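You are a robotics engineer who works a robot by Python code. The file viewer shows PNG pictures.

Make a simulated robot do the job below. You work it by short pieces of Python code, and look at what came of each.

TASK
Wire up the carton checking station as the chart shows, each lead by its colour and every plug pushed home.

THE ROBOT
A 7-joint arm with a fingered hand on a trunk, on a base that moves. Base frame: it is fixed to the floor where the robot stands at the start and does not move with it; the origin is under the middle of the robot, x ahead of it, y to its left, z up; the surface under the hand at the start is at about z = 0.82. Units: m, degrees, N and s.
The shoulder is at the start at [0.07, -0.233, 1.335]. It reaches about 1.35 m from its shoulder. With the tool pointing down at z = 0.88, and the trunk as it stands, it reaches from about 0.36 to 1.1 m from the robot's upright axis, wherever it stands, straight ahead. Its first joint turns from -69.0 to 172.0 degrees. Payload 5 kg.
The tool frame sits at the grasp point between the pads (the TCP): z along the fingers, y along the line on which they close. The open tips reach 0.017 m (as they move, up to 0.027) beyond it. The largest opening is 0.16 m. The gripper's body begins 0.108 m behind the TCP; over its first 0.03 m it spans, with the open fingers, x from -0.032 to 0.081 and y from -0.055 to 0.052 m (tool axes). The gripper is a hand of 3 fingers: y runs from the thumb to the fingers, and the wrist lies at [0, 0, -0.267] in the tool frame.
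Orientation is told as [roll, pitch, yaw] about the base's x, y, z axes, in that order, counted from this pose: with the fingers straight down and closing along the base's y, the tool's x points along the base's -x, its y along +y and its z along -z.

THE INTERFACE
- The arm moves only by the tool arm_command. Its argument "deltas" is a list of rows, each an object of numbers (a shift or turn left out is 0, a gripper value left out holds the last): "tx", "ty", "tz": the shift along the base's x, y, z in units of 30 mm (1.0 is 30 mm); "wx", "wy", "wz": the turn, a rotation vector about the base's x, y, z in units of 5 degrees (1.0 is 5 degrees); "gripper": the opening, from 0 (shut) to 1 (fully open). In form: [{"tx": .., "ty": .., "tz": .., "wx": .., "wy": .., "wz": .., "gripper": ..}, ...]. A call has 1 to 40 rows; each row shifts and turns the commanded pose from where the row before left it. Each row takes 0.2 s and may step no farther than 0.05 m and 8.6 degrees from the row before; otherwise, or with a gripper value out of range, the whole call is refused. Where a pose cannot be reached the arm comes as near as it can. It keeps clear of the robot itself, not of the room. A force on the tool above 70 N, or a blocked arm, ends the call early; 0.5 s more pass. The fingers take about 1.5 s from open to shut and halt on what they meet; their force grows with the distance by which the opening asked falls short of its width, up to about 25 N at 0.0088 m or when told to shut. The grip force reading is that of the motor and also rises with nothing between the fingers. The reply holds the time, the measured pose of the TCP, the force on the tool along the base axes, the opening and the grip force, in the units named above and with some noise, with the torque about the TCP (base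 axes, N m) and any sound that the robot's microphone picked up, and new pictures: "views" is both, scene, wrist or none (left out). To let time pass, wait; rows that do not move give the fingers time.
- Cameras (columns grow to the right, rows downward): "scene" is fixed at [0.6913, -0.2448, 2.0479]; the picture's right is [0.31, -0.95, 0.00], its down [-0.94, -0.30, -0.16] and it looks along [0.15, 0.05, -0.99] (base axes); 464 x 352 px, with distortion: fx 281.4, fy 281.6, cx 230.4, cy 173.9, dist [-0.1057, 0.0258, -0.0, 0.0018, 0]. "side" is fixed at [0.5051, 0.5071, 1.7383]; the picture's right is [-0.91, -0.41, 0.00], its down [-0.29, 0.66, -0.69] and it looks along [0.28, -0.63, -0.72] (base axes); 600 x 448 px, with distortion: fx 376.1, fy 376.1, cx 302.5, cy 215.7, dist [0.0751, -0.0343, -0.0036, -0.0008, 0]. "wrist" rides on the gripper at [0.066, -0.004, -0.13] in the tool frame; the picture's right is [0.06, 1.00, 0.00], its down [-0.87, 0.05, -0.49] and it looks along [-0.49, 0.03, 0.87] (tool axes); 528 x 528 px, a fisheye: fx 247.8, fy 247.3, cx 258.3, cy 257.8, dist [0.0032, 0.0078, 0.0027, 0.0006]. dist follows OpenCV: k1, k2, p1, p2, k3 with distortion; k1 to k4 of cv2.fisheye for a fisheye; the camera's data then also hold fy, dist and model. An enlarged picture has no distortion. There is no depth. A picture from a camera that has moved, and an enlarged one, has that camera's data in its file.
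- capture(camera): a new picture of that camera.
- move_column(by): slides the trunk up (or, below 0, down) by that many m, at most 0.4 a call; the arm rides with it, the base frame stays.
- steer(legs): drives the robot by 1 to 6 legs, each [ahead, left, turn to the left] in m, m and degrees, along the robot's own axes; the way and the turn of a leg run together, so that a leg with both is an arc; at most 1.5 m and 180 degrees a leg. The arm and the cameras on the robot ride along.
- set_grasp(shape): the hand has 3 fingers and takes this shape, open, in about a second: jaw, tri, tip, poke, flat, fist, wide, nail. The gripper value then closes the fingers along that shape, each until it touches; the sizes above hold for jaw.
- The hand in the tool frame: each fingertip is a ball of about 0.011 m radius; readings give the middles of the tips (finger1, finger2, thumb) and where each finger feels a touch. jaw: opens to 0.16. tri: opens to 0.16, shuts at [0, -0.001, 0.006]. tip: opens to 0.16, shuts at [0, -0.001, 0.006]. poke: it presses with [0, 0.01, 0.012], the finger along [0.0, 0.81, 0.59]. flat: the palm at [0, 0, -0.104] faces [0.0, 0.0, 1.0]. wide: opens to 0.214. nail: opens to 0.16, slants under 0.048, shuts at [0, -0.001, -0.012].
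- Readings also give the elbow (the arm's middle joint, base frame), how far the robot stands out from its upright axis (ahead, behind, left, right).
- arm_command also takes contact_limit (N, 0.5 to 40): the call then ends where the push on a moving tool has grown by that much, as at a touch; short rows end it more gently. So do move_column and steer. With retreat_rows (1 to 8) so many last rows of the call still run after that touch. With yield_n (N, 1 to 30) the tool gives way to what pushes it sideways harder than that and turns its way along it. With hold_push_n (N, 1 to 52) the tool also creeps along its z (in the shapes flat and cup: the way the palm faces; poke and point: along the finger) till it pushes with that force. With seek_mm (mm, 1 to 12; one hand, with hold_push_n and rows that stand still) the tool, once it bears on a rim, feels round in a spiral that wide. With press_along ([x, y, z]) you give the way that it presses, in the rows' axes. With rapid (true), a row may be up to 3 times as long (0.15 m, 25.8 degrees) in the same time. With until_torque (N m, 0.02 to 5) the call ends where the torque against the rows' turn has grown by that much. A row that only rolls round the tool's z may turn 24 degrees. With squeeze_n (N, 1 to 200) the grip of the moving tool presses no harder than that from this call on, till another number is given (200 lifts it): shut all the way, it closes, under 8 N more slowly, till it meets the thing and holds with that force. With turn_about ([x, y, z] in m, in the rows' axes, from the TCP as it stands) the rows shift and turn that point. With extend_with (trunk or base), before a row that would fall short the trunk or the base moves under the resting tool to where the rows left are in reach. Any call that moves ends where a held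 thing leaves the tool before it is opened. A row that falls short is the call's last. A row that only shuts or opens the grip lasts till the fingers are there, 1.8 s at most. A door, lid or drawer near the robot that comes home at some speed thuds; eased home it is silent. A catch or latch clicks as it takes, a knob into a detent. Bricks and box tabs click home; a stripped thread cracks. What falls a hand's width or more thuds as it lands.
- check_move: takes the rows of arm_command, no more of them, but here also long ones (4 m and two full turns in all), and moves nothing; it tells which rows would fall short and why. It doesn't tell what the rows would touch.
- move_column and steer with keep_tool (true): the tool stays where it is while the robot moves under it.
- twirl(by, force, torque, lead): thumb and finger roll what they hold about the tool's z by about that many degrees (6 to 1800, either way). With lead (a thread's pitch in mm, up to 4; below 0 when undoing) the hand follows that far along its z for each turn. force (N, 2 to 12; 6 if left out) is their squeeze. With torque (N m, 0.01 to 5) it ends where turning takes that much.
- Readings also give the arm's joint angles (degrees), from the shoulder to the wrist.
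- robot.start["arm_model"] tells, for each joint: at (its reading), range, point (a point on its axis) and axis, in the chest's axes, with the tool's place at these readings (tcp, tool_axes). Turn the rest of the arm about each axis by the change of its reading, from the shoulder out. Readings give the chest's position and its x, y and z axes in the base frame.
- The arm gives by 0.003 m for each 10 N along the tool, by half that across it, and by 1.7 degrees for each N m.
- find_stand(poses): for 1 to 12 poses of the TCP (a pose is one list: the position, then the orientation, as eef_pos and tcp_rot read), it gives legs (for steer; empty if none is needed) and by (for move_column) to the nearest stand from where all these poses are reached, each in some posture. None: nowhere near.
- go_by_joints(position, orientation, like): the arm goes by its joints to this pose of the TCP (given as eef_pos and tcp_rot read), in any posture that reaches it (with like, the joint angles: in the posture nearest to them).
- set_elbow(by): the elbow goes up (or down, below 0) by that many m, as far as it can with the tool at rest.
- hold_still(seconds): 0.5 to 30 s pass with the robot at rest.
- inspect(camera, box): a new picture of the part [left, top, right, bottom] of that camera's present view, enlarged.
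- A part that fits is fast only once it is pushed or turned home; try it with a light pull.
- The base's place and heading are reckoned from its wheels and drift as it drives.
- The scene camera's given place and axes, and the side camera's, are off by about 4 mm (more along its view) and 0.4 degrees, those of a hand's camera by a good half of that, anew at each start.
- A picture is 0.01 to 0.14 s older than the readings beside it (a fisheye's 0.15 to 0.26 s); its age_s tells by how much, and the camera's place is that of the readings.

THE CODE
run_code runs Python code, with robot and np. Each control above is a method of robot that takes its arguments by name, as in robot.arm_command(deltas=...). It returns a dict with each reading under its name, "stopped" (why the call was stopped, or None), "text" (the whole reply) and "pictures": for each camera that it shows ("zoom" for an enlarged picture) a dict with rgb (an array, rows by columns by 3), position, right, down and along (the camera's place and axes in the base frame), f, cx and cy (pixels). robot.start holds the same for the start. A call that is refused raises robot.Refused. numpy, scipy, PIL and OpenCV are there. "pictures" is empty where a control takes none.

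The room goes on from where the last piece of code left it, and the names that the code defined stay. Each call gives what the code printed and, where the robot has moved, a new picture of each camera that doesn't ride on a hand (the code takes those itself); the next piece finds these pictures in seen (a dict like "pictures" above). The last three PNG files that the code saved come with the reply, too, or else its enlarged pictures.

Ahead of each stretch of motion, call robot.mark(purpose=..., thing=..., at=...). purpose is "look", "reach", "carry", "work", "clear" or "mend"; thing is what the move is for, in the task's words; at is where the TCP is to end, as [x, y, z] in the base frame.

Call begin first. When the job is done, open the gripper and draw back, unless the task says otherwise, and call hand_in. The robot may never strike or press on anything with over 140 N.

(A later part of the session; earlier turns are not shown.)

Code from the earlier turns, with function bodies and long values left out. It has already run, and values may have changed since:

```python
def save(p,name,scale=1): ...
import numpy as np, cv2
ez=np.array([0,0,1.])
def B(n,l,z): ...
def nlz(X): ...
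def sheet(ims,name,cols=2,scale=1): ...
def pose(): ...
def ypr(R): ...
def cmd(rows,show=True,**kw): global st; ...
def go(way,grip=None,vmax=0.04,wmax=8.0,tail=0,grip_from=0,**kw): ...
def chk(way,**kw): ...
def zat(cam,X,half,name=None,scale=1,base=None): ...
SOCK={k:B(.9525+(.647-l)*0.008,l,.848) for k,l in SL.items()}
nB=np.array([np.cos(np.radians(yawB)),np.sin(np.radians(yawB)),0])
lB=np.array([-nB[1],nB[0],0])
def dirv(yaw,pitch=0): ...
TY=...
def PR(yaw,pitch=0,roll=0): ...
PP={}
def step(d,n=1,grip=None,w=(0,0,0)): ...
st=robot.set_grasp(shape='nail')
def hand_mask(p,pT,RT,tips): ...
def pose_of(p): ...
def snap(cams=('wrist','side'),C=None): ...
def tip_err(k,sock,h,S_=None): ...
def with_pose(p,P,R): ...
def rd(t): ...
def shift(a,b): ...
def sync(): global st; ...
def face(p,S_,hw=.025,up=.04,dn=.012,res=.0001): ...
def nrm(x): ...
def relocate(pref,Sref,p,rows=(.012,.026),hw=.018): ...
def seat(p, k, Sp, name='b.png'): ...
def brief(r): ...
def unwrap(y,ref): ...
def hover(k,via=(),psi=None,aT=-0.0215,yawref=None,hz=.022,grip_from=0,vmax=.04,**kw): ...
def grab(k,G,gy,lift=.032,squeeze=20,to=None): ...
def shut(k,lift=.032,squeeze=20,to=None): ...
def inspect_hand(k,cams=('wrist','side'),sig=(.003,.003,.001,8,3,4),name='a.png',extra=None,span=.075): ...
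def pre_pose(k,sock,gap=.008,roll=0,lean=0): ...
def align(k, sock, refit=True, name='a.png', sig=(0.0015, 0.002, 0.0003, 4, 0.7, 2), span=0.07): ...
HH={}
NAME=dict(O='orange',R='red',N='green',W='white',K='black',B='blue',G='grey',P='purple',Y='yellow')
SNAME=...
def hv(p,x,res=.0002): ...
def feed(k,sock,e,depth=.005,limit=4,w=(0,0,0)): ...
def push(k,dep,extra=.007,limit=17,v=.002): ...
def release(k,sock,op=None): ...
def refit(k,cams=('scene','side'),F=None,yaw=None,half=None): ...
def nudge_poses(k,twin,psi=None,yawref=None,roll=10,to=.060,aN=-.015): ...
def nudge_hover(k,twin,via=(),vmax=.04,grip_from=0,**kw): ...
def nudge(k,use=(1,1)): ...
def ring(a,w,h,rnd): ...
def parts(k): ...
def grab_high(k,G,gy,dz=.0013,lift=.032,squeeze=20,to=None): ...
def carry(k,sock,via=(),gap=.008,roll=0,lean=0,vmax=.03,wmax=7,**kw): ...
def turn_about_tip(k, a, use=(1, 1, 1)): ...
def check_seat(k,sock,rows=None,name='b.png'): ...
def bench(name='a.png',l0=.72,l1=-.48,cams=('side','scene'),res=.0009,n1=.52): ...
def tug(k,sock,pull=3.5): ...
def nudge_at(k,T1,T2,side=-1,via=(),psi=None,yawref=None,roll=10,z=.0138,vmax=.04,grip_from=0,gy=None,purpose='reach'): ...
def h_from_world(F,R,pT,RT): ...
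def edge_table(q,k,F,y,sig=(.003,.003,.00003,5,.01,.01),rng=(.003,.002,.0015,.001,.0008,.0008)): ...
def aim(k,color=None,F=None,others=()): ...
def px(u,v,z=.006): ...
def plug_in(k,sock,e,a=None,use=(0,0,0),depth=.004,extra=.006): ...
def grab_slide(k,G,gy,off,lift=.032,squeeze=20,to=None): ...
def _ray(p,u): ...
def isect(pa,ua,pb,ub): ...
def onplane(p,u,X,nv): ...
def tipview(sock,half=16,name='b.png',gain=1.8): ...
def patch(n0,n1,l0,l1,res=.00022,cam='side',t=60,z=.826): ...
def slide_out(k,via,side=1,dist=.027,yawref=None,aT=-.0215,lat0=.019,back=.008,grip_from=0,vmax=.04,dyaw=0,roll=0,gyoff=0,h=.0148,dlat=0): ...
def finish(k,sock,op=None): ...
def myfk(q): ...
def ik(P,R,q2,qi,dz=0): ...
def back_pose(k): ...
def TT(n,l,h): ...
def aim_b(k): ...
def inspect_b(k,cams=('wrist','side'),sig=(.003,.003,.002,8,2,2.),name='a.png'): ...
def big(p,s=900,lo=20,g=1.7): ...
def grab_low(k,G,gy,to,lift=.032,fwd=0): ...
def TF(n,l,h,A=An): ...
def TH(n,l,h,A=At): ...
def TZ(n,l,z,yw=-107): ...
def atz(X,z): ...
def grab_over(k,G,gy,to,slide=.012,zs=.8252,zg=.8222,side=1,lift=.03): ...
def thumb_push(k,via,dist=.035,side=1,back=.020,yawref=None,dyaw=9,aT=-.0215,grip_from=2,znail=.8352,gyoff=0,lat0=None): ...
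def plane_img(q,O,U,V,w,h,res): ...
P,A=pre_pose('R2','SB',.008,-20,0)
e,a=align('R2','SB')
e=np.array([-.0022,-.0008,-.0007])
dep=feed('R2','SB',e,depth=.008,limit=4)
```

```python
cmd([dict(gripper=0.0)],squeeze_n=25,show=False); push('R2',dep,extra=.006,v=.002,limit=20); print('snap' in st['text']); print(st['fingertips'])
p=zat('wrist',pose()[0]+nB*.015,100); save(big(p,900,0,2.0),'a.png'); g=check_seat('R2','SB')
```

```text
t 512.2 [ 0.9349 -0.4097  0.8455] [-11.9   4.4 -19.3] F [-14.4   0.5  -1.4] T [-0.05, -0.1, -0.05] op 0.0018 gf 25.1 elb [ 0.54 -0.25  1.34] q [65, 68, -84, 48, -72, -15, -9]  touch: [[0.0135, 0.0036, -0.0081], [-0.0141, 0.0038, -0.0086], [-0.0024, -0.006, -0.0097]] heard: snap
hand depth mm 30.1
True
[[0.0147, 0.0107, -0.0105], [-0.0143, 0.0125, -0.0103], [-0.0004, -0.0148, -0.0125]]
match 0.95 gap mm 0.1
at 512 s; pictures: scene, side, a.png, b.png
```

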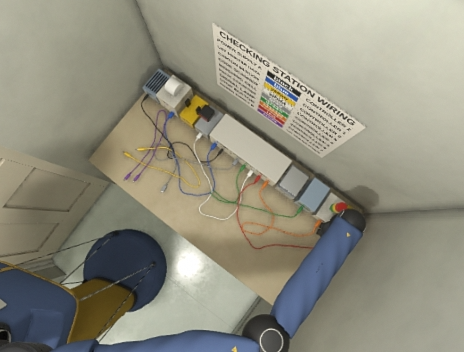

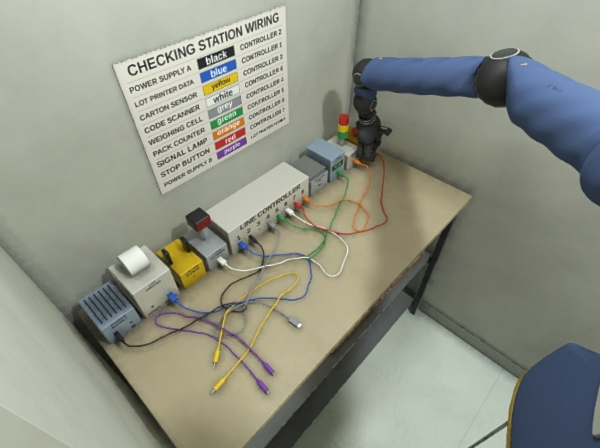

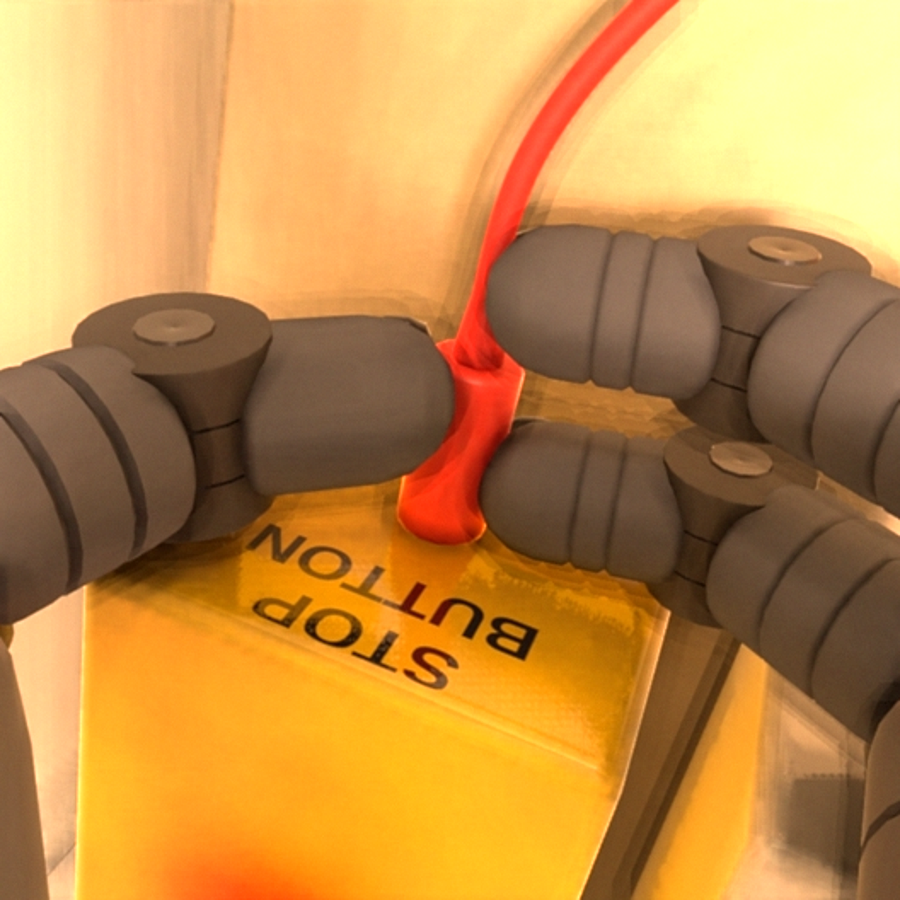

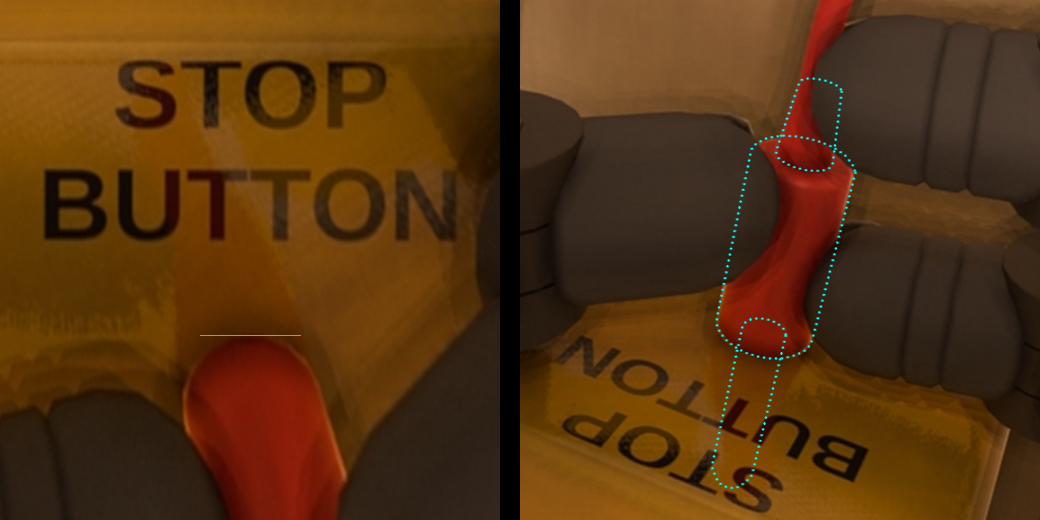

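```python
cmd(step(nB*.002,2)+[{},{}],contact_limit=6); sync(); g=check_seat('R2','SB')
print(finish('R2','SB',op=.020))
p=zat('wrist',SOCK['SB']-nB*.008,40); save(big(p,900,0,2.2),'a.png')
```

```text
t 513.4 [ 0.9347 -0.4099  0.8453] [-11.8   4.4 -19.3] F [-19.4   2.7  -2.2] T [-0.04, -0.04, -0.03] op 0.0019 gf 25.9 elb [ 0.54 -0.25  1.34] q [65, 69, -84, 48, -72, -15, -9] stopped in row 4: the force on the tool changed by as much a touch: [[0.0125, 0.0049, -0.0083], [-0.0152, 0.0041, -0.0089], [-0.0023, -0.0063, -0.0094]]
match 0.94 gap mm 0.1
t 514.4 [ 0.9352 -0.4102  0.8458] [-12.    4.3 -19.3] F [ 6.6 -0.2 -0. ] T [0.01, 0.09, -0.09] op 0.0018 gf 25.6 elb [ 0.54 -0.25  1.34] q [65, 69, -84, 49, -72, -15, -9]  touch: [[0.0115, 0.004, -0.0083], [-0.0143, 0.004, -0.0084], [-0.0024, -0.0073, -0.008]]
match 0.95 gap mm 0.4
t 517.1 [ 0.9348 -0.4096  0.8471] [-11.9   4.4 -19.3] F [ 0.2 -0.3 -0.3] T [0.04, -0.01, 0.0] op 0.0207 gf 0.1 elb [ 0.54 -0.25  1.33] q [65, 69, -84, 49, -72, -15, -9] 
True
at 517 s; pictures: scene, side, c.png, a.png
```

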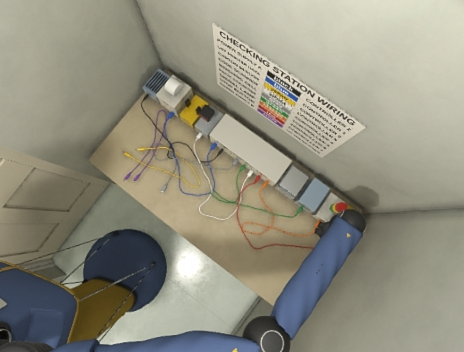

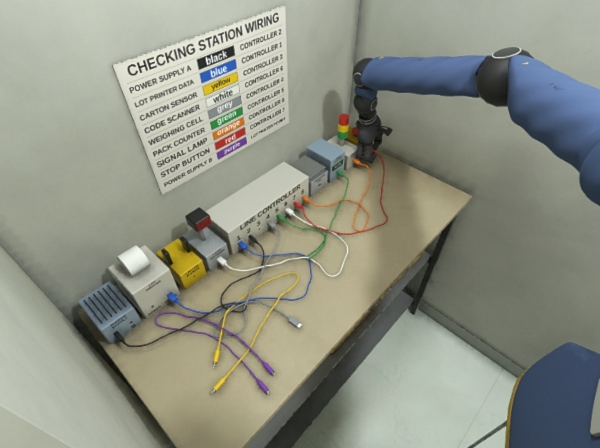

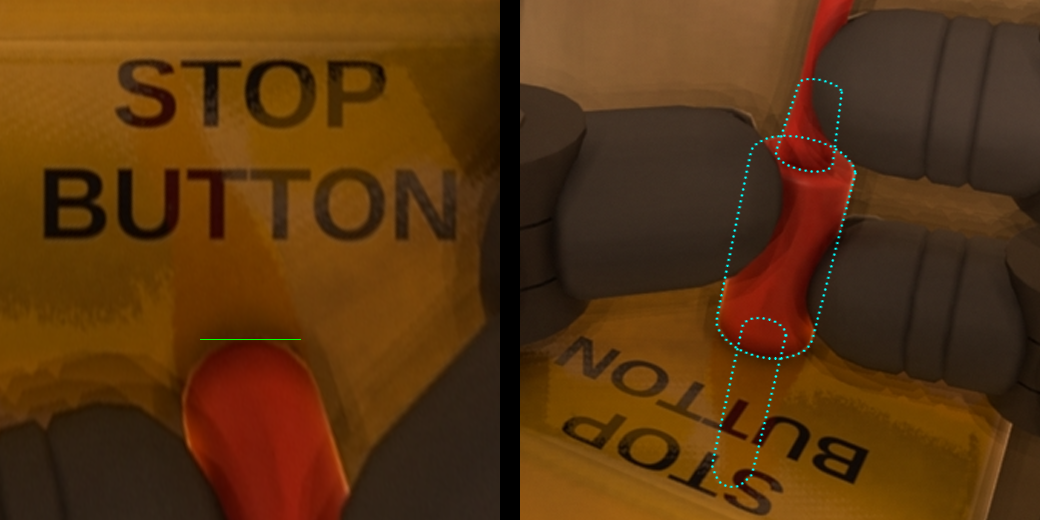

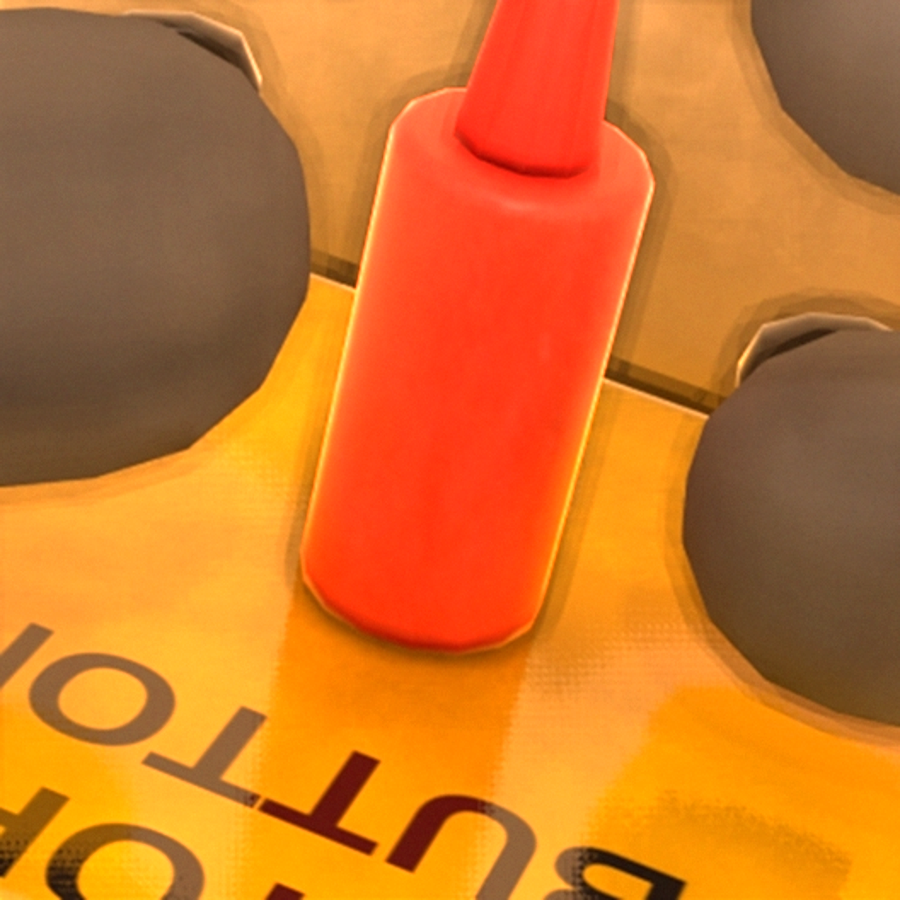

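```python
bench('a.png',l0=.72,l1=.05,res=.0005)
for k,F,y in (('P1',(.615,.435),160),('P2',(.595,.473),160),('Y1',(.733,.51),110),('Y2',(.686,.552),73)):
    print(k,TY[k[0]])
img=np.array(patch(.56,.80,.64,.26,res=.0003)); save(img,'b.png')
```

```text
P1 {'w': 0.011, 'h': 0.011, 'pw': 0.0055, 'ph': 0.0055, 'pl': 0.0095, 'rnd': 1}
P2 {'w': 0.011, 'h': 0.011, 'pw': 0.0055, 'ph': 0.0055, 'pl': 0.0095, 'rnd': 1}
Y1 {'w': 0.012, 'h': 0.012, 'pw': 0.0035, 'ph': 0.0035, 'pl': 0.014, 'rnd': 1}
Y2 {'w': 0.012, 'h': 0.012, 'pw': 0.0035, 'ph': 0.0035, 'pl': 0.014, 'rnd': 1}
at 517 s; pictures: a.png, b.png
```

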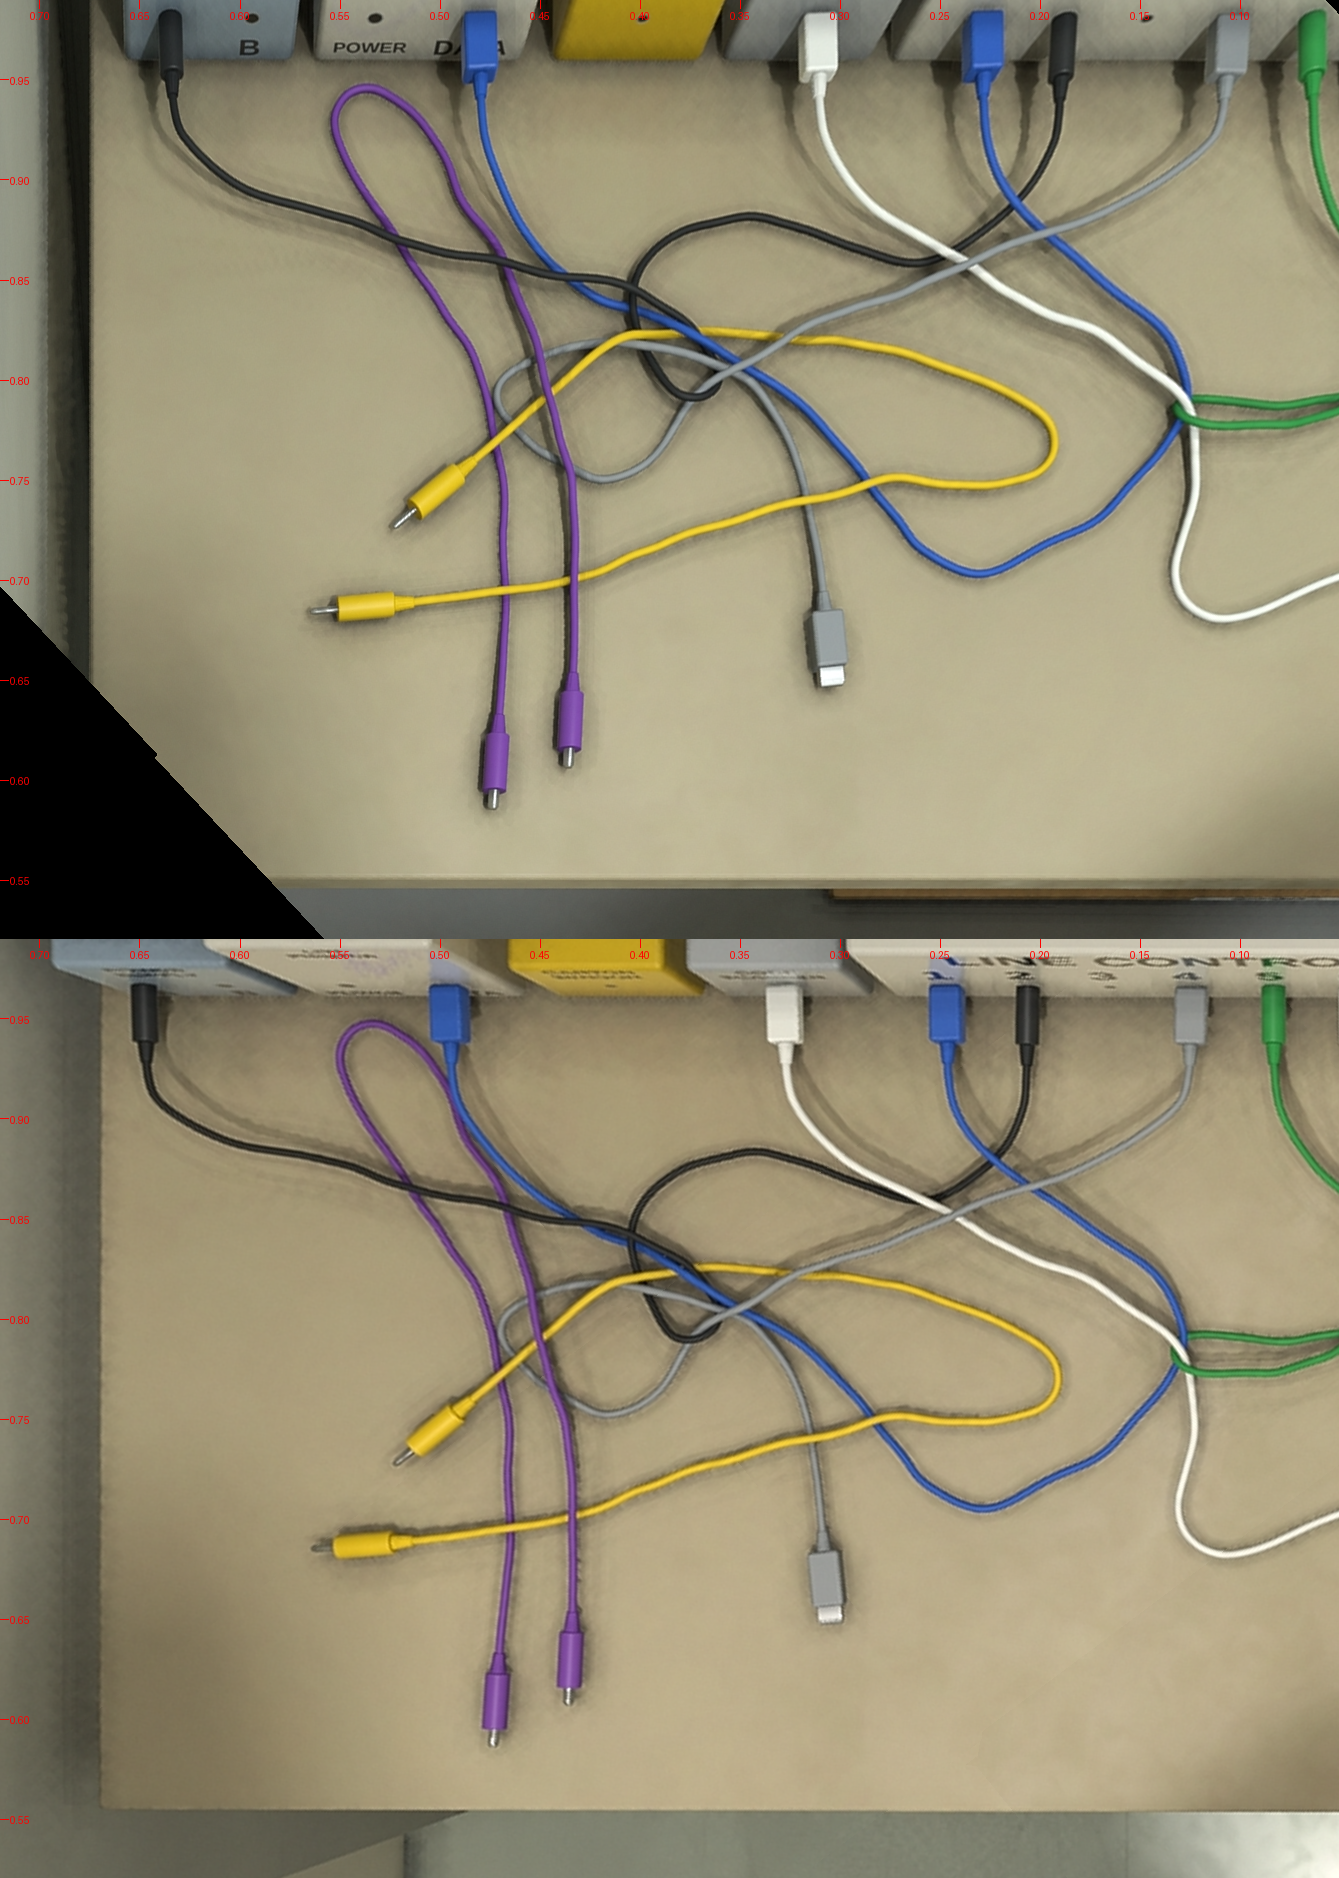

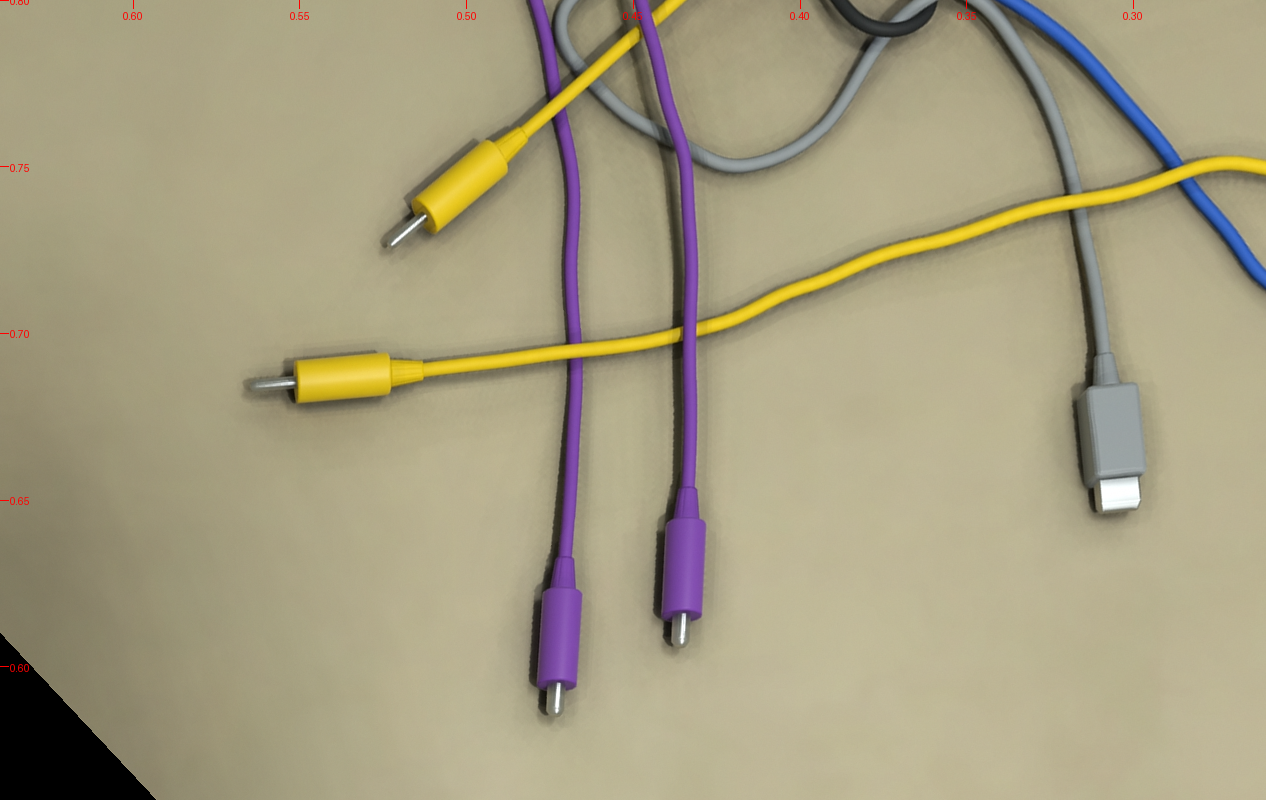

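```python
sh=refit('P1',F=(.6155,.4355),yaw=160)+refit('P2',F=(.595,.473),yaw=158); sheet(sh,'b.png',cols=4)
sync(); P,R=pose(); A0=tuple(ypr(R))
hover('P1',via=[(P-R[:,2]*.04-nB*.018,A0),(B(.85,-.27,.93),(10,0,-5)),(B(.76,.02,.935),(75,0,0)),(B(.67,.32,.91),(145,0,0))],psi=4,aT=-.0232,yawref=180,grip_from=1)
G,gy=aim('P1')
```

```text
P1 scene [0.6162 0.4354 0.8265] 157.5
P1 side [0.6154 0.436  0.8265] 157.8
P2 scene [0.5953 0.4725 0.8265] 156.9
P2 side [0.5945 0.4734 0.8265] 156.8
t 523.4 [0.633  0.4374 0.8429] [161.6   0.1  -0.3] F [ 0.5 -0.2 -0.3] T [0.0, 0.02, 0.03] op 0.0204 gf 0.1 elb [0.71 0.05 1.35] q [82, 34, -110, 115, -70, -17, -83] 
plug [0.615  0.4367 0.8265] 158.0 moved [ 0.9 -1. ] hand err a,b,z [ 5.2 -1.  21.6] yaw err -0.5
at 523 s; pictures: scene, side, b.png, a.png
```

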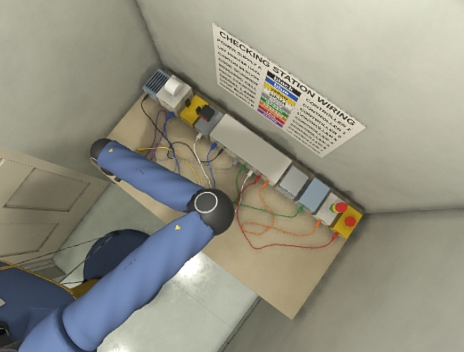

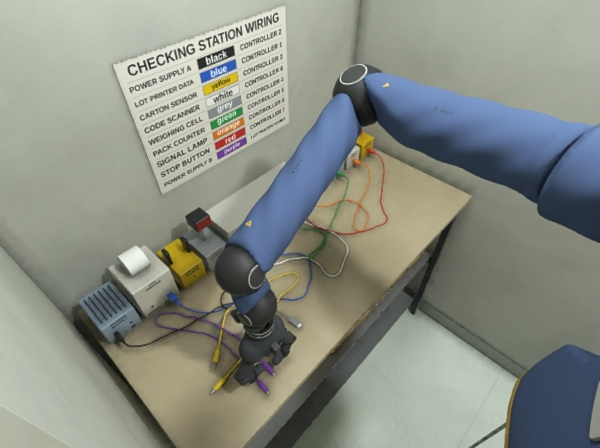

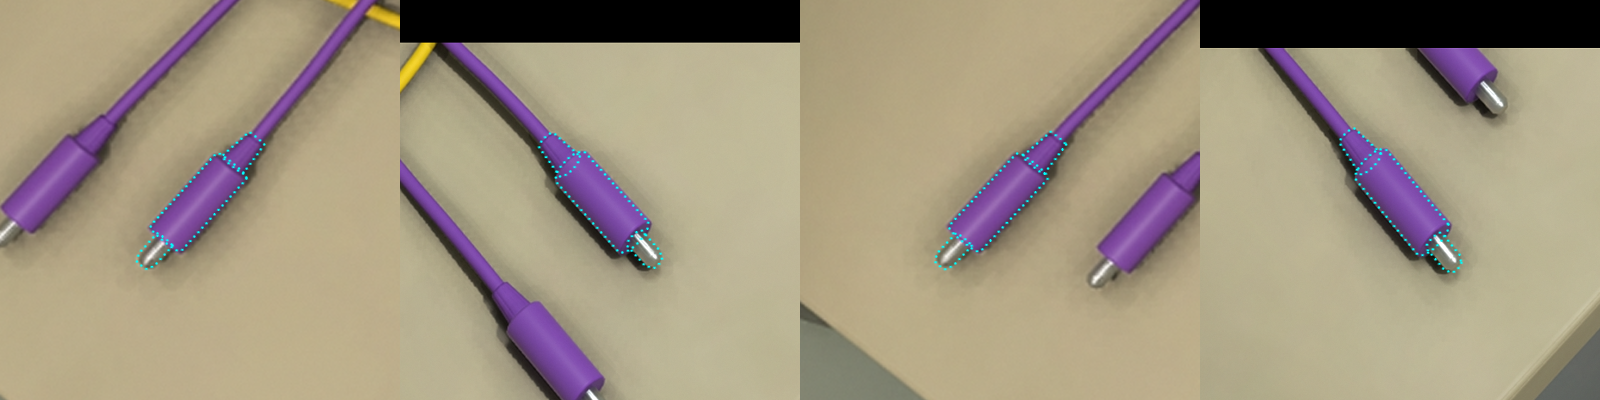

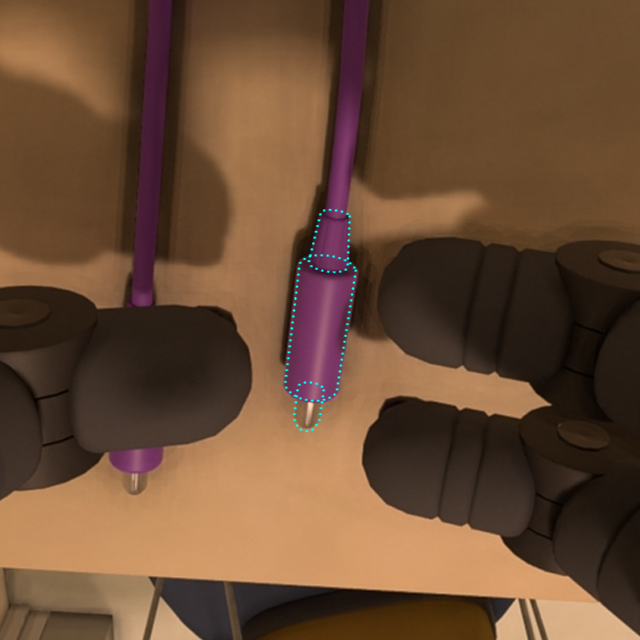

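```python
def grab_over(k,G,gy,to,slide=.012,zs=.8252,zg=.8222,side=1,lift=.03,roll=0):
    s=np.cross(ez,dirv(PP[k][1]))*side; A=(gy,0,roll); way=[(atz(G,.834),A)]
    way+= [(atz(G,zs),A),(atz(G-s*slide,zs),A)] if slide else []
    go(way+[(atz(G-s*slide,zg),A)],vmax=.006,contact_limit=3.5,tail=1); sync(); z=pose()[0][2]; err=(pose()[0]-(G-s*slide))@PR(PP[k][1]); print('z',z,'err',(err*1000).round(1))
    if z>zg+.0012 and st['stopped']: print('touched early'); return False
    if z>zg+.0009 or abs(err[0])>.0018:
        cmd(step(-ez*max(0,z-zg)-dirv(PP[k][1])*err[0]*.8,1)+[{}],contact_limit=2.5); sync(); print('z',pose()[0][2],((pose()[0]-(G-s*slide))@PR(PP[k][1])*1000).round(1))
    cmd([dict(gripper=0.0),{}],squeeze_n=5)
    robot.mark(purpose='carry',thing=NAME[k[0]]+' plug to '+SNAME[to],at=(SOCK[to]-nB*.04).tolist())
    cmd(step(ez*lift*.45,2)); cmd(step(ez*lift*.55,2)+[{}],squeeze_n=20); print(st['fingertips'])
    HH[k]=np.array([-.0245,-.002,-.0043,3,0,0]); return True
ok=grab_over('P1',G,gy,'PP',slide=0,zg=.8212,roll=-4)
if ok: inspect_hand('P1')
```

```text
t 525.0 [0.6407 0.434  0.8206] [162.1   0.1  -3.6] F [-1.   0.2  0. ] T [-0.03, 0.01, -0.02] op 0.0204 gf 0.0 elb [0.7  0.02 1.33] q [80, 37, -110, 114, -65, -18, -88] 
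z 0.8206766161471631 err [-2.   1.7 -0.8]
t 526.2 [0.6393 0.4338 0.8208] [162.1   0.1  -3.6] F [-0.2 -0.8  0.6] T [-0.03, -0.01, 0.0] op 0.0204 gf 0.1 elb [0.7  0.02 1.33] q [80, 37, -110, 114, -65, -18, -88] 
z 0.8211145911500076 [-0.1  2.5 -0.4]
t 527.5 [0.6393 0.4339 0.8212] [162.1   0.1  -3.6] F [ 0.  -0.2  0.7] T [0.0, -0.01, 0.0] op 0.0026 gf 5.4 elb [0.7  0.02 1.33] q [80, 37, -110, 114, -65, -18, -88]  touch: [[0.0131, 0.0026, -0.0056], [-0.015, 0.0033, -0.0085], [-0.0018, -0.0057, -0.0072]]
t 528.4 [0.6361 0.4339 0.8348] [162.1   0.1  -3.6] F [0.1 0.3 0.1] T [0.0, -0.05, 0.01] op 0.002 gf 5.3 elb [0.7  0.02 1.34] q [81, 37, -110, 115, -66, -18, -87]  touch: [[0.0109, 0.002, -0.0026], [-0.0136, 0.0038, -0.006], [-0.0046, -0.0066, -0.0048]]
t 529.5 [0.6384 0.4342 0.8499] [162.1   0.1  -3.6] F [-0.4  0.2 -1.3] T [-0.04, 0.01, 0.02] op 0.001 gf 18.6 elb [0.7  0.02 1.35] q [82, 38, -109, 116, -67, -17, -86]  touch: [[0.0097, 0.0016, -0.0029], [-0.0122, 0.0038, -0.0036], [-0.0042, -0.0061, -0.0043]]
[[0.0151, 0.0085, -0.0111], [-0.0144, 0.0115, -0.0111], [0.0, -0.0141, -0.0125]]
hand fit F [-23.   -1.6  -6.7] psi,pitch,roll [ 0.9 -7.6 -0. ] tip [-32.4  -1.7  -5.5] +- [0.2 0.1 0.3] [0.3 1.4 0. ]
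at 529 s; pictures: scene, side, a.png
```

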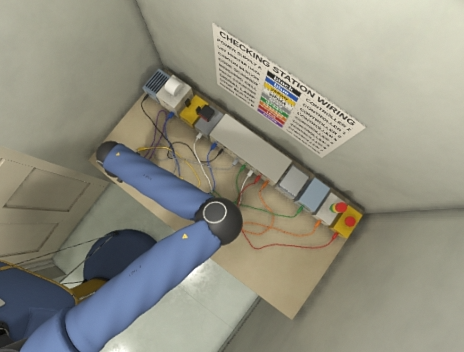

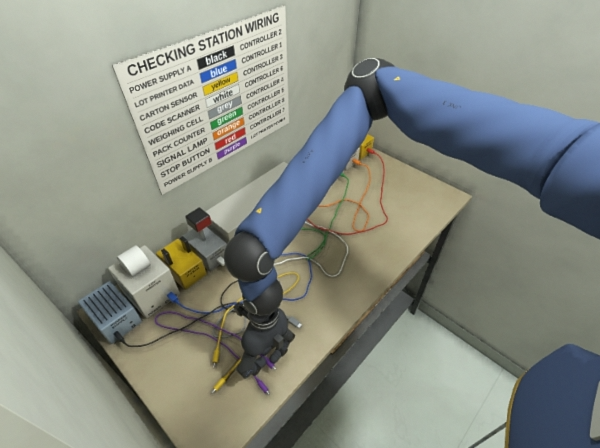

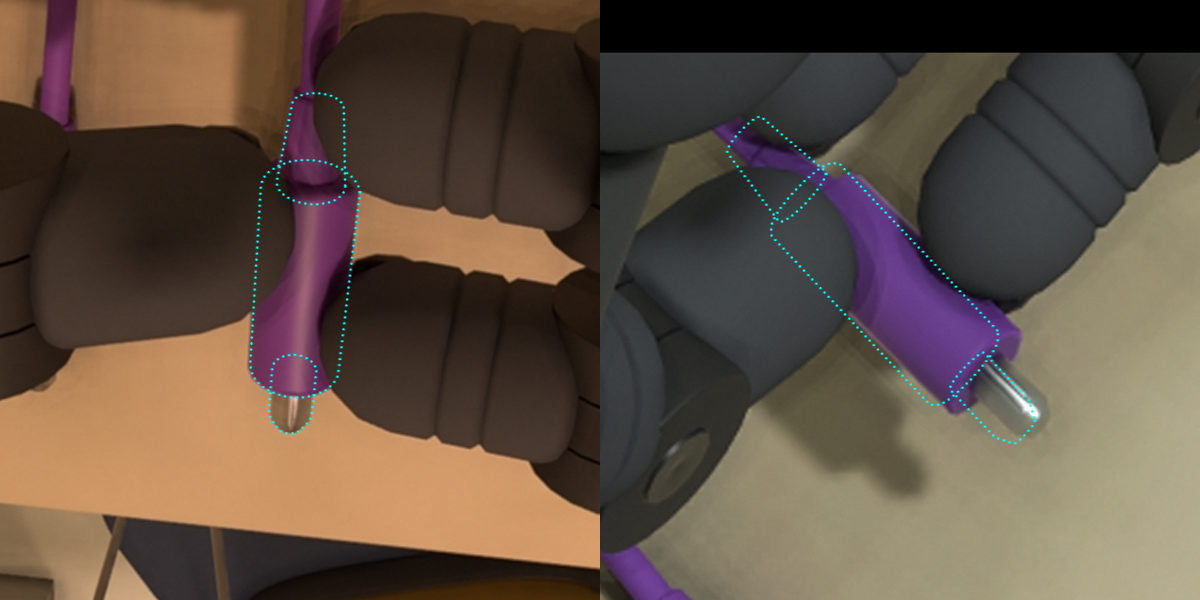

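```python
HH['P1']=np.array([-.0245,-.0016,-.0045,1,0,0]); inspect_hand('P1',cams=('wrist',),sig=(.003,.003,.0006,8,2,4),name='c.png')
P,A=pre_pose('P1','PP',.008,-8,0); print(nlz(P),A)
way=[(B(.665,.455,.895),(135,0,-3)),(B(.72,.50,.915),(85,0,-3)),(B(.80,.535,.91),(30,0,-5)),(B(.865,.538,.885),(-8,0,-7))]
chk(way+[(P,A)])
e,a=carry('P1','PP',via=way,gap=.008,roll=-8)
print(e,a)
```

```text
hand fit F [-24.6  -1.6  -4.7] psi,pitch,roll [ 1. -3.  0.] tip [-34.1  -1.8  -4.2] +- [0.5 0.1 0.6] [0.3 1.6 0. ]
[0.9196 0.5361 0.8465] [-17.7647  -2.8405  -8.0625]
25 rows; every row is in reach
to [0.9196 0.5361 0.8465] [-17.8  -2.8  -8.1]
t 535.8 [0.9211 0.535  0.8491] [-17.5  -3.1  -8.2] F [ 0.2  0.2 -0.2] T [0.01, 0.01, 0.0] op 0.0004 gf 19.4 elb [0.72 0.24 1.39] q [87, 15, -116, 67, -71, 2, 72]  touch: [[0.0097, 0.0023, -0.0019], [-0.0128, 0.0051, -0.0042], [-0.0021, -0.0056, -0.0044]]
hand fit F [-25.   -1.3  -4.7] psi,pitch,roll [ 0.5 -3.   0. ] tip [-34.5  -1.4  -4.2] +- [0.3 0.1 0.3] [0.3 0.7 0. ]
socket seen off by [0.  1.2 0.9] size [6.3 6.3]
tip-socket n,l,z [-6.5 -1.9  1.9] yaw,pitch,roll 0.7 0.1 -8.1
[-0.0065 -0.0019  0.0019] [ 0.6839  0.1079 -8.1496]
at 536 s; pictures: scene, side, c.png, a.png
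```

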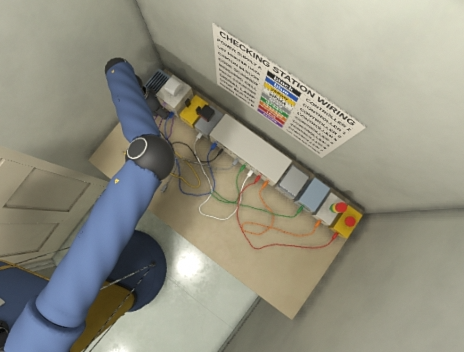

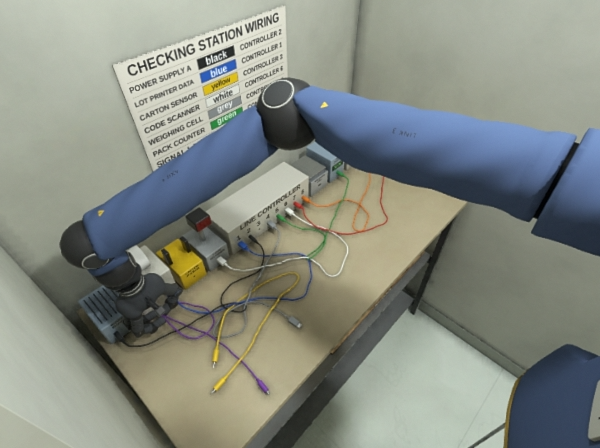

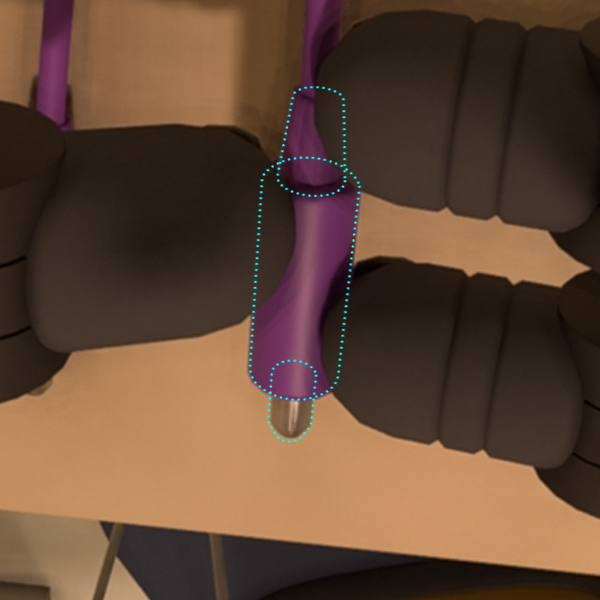

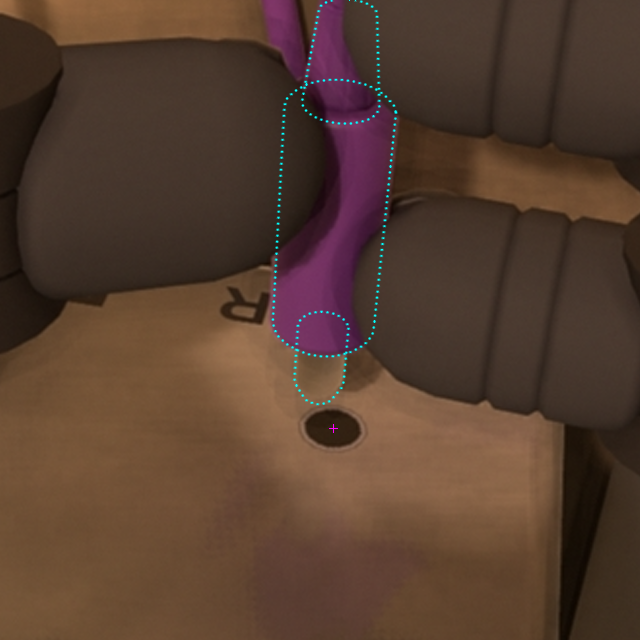

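```python
robot.mark(purpose='work',thing='purple plug into LOT PRINTER POWER',at=(pose()[0]+nB*.016).tolist())
cmd(step(nB*.0028+lB*.0014-ez*.0028,2,w=tuple(-lB*2.5+ez*.5))+[{},{}],contact_limit=4)
e,a=align('P1','PP'); tipview('PP',half=16,gain=1.7)
```

```text
t 536.8 [0.9237 0.537  0.8443] [-17.   -5.4  -8.4] F [-0.1 -0.1 -0. ] T [-0.03, 0.0, 0.0] op 0.0004 gf 20.1 elb [0.72 0.24 1.39] q [87, 15, -116, 68, -70, -1, 73]  touch: [[0.0098, 0.0015, -0.0031], [-0.0131, 0.0047, -0.0039], [-0.0033, -0.0058, -0.0044]]
hand fit F [-24.7  -1.4  -4.8] psi,pitch,roll [ 0.8 -3.3  0. ] tip [-34.2  -1.6  -4.2] +- [0.3 0.1 0.3] [0.3 0.7 0. ]
socket seen off by [ 0.   1.6 -0.5] size [6.3 5.7]
tip-socket n,l,z [-3.2  0.4 -0. ] yaw,pitch,roll 0.9 2.3 -8.3
n [-1.5  17.68] l [24.51  4.21] z [-4.65 17.69]
at 537 s; pictures: scene, side, a.png, b.png
```

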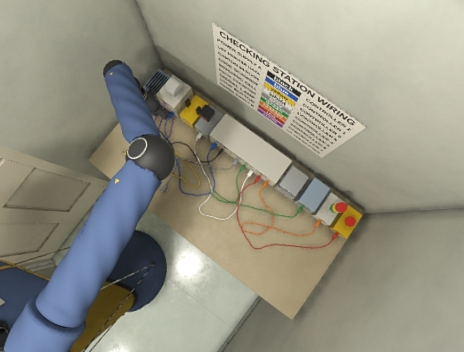

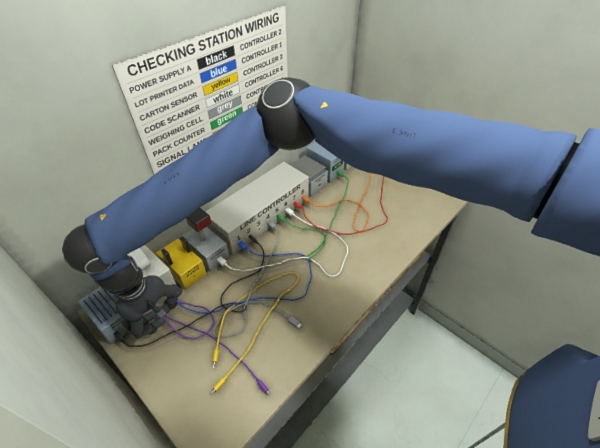

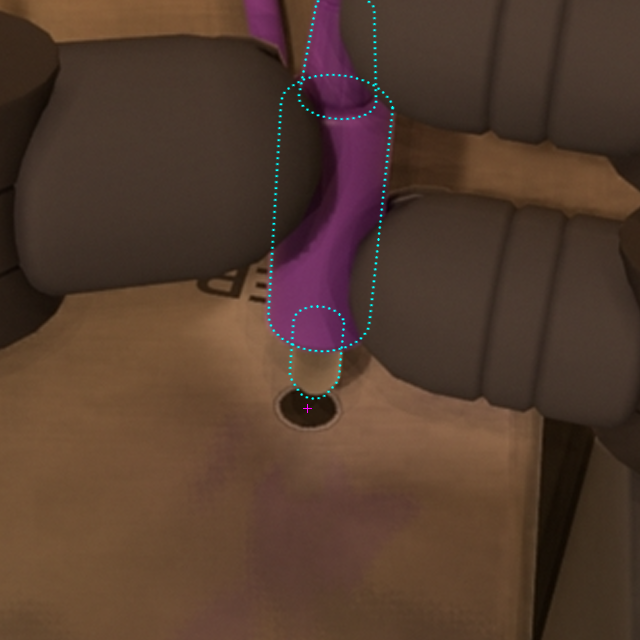

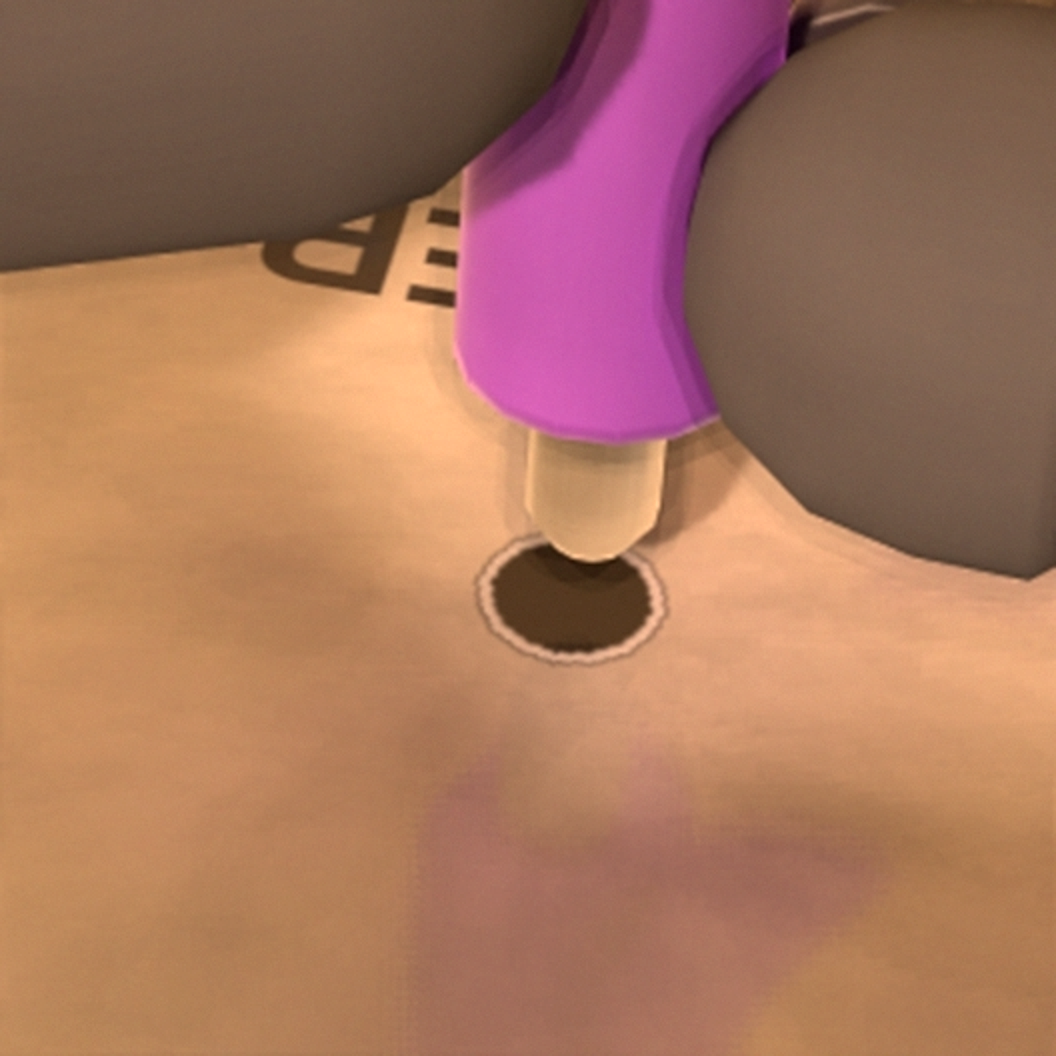

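```python
e=np.array([-.0035,.0003,.0001])
dep=feed('P1','PP',e,depth=.0045,limit=4); tipview('PP',half=22,gain=1.7,name='c.png'); print(st['fingertips'])
```

```text
t 539.0 [0.9295 0.5367 0.8453] [-17.   -5.6  -8.5] F [-0.2  1.   0.1] T [-0.01, -0.05, 0.04] op 0.0003 gf 19.9 elb [0.72 0.24 1.39] q [87, 14, -116, 67, -70, -1, 72] stopped in row 7: the force on the tool changed by as much a touch: [[0.0111, 0.0019, -0.0035], [-0.0144, 0.0048, -0.0044], [-0.0026, -0.0067, -0.0043]]
depth mm 2.6
n [-1.7 18.5] l [25.07  4.21] z [-4.45 17.45] [[0.0151, 0.0085, -0.0111], [-0.0144, 0.0115, -0.0111], [0.0, -0.0141, -0.0125]]
at 539 s; pictures: scene, side, c.png
```

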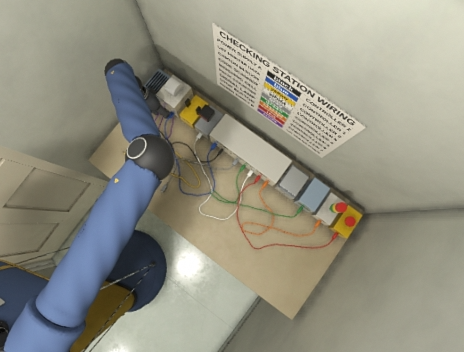

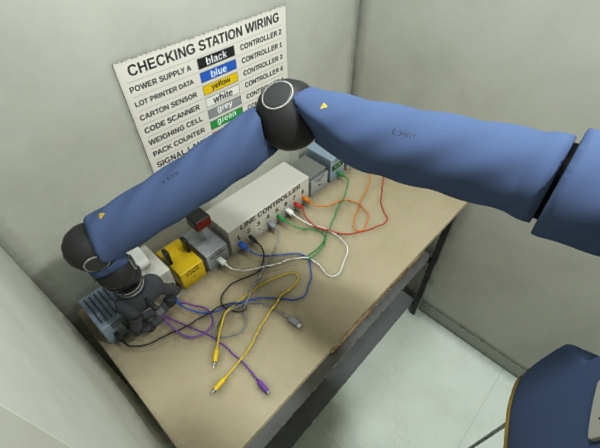

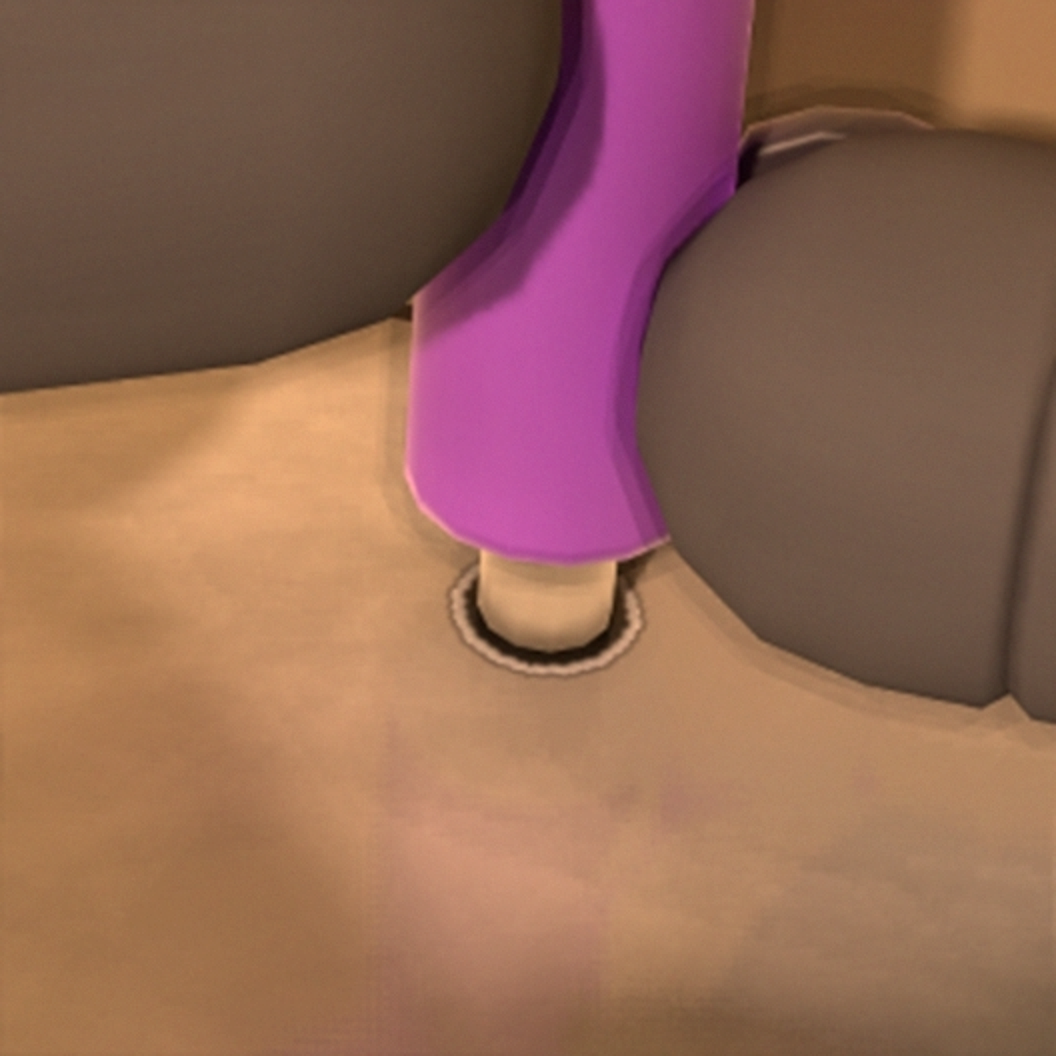

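```python
cmd([dict(gripper=0.0)],squeeze_n=25,show=False); push('P1',dep,extra=.006,v=.0015,limit=18); print('snap' in st['text']); print(st['fingertips'])
p=zat('wrist',SOCK['PP']-nB*.012,70); save(big(p,900,0,1.5),'a.png'); g=check_seat('P1','PP')
```

```text
t 541.5 [0.9323 0.5361 0.8431] [-17.   -5.7  -8.5] F [-2.9  0.6  1.3] T [0.0, -0.04, -0.01] op 0.0 gf 25.2 elb [0.72 0.24 1.39] q [87, 14, -116, 67, -70, -1, 72] stopped in row 7: the force on the tool changed by as much a touch: [[0.0111, 0.0023, -0.0034], [-0.0131, 0.0044, -0.0042], [-0.0018, -0.006, -0.0041]]
hand depth mm 5.4
False
[[0.0151, 0.0085, -0.0111], [-0.0144, 0.0115, -0.0111], [-0.0003, -0.014, -0.0114]]
(by pose) gap mm 2.5
at 542 s; pictures: scene, side, a.png, b.png
```

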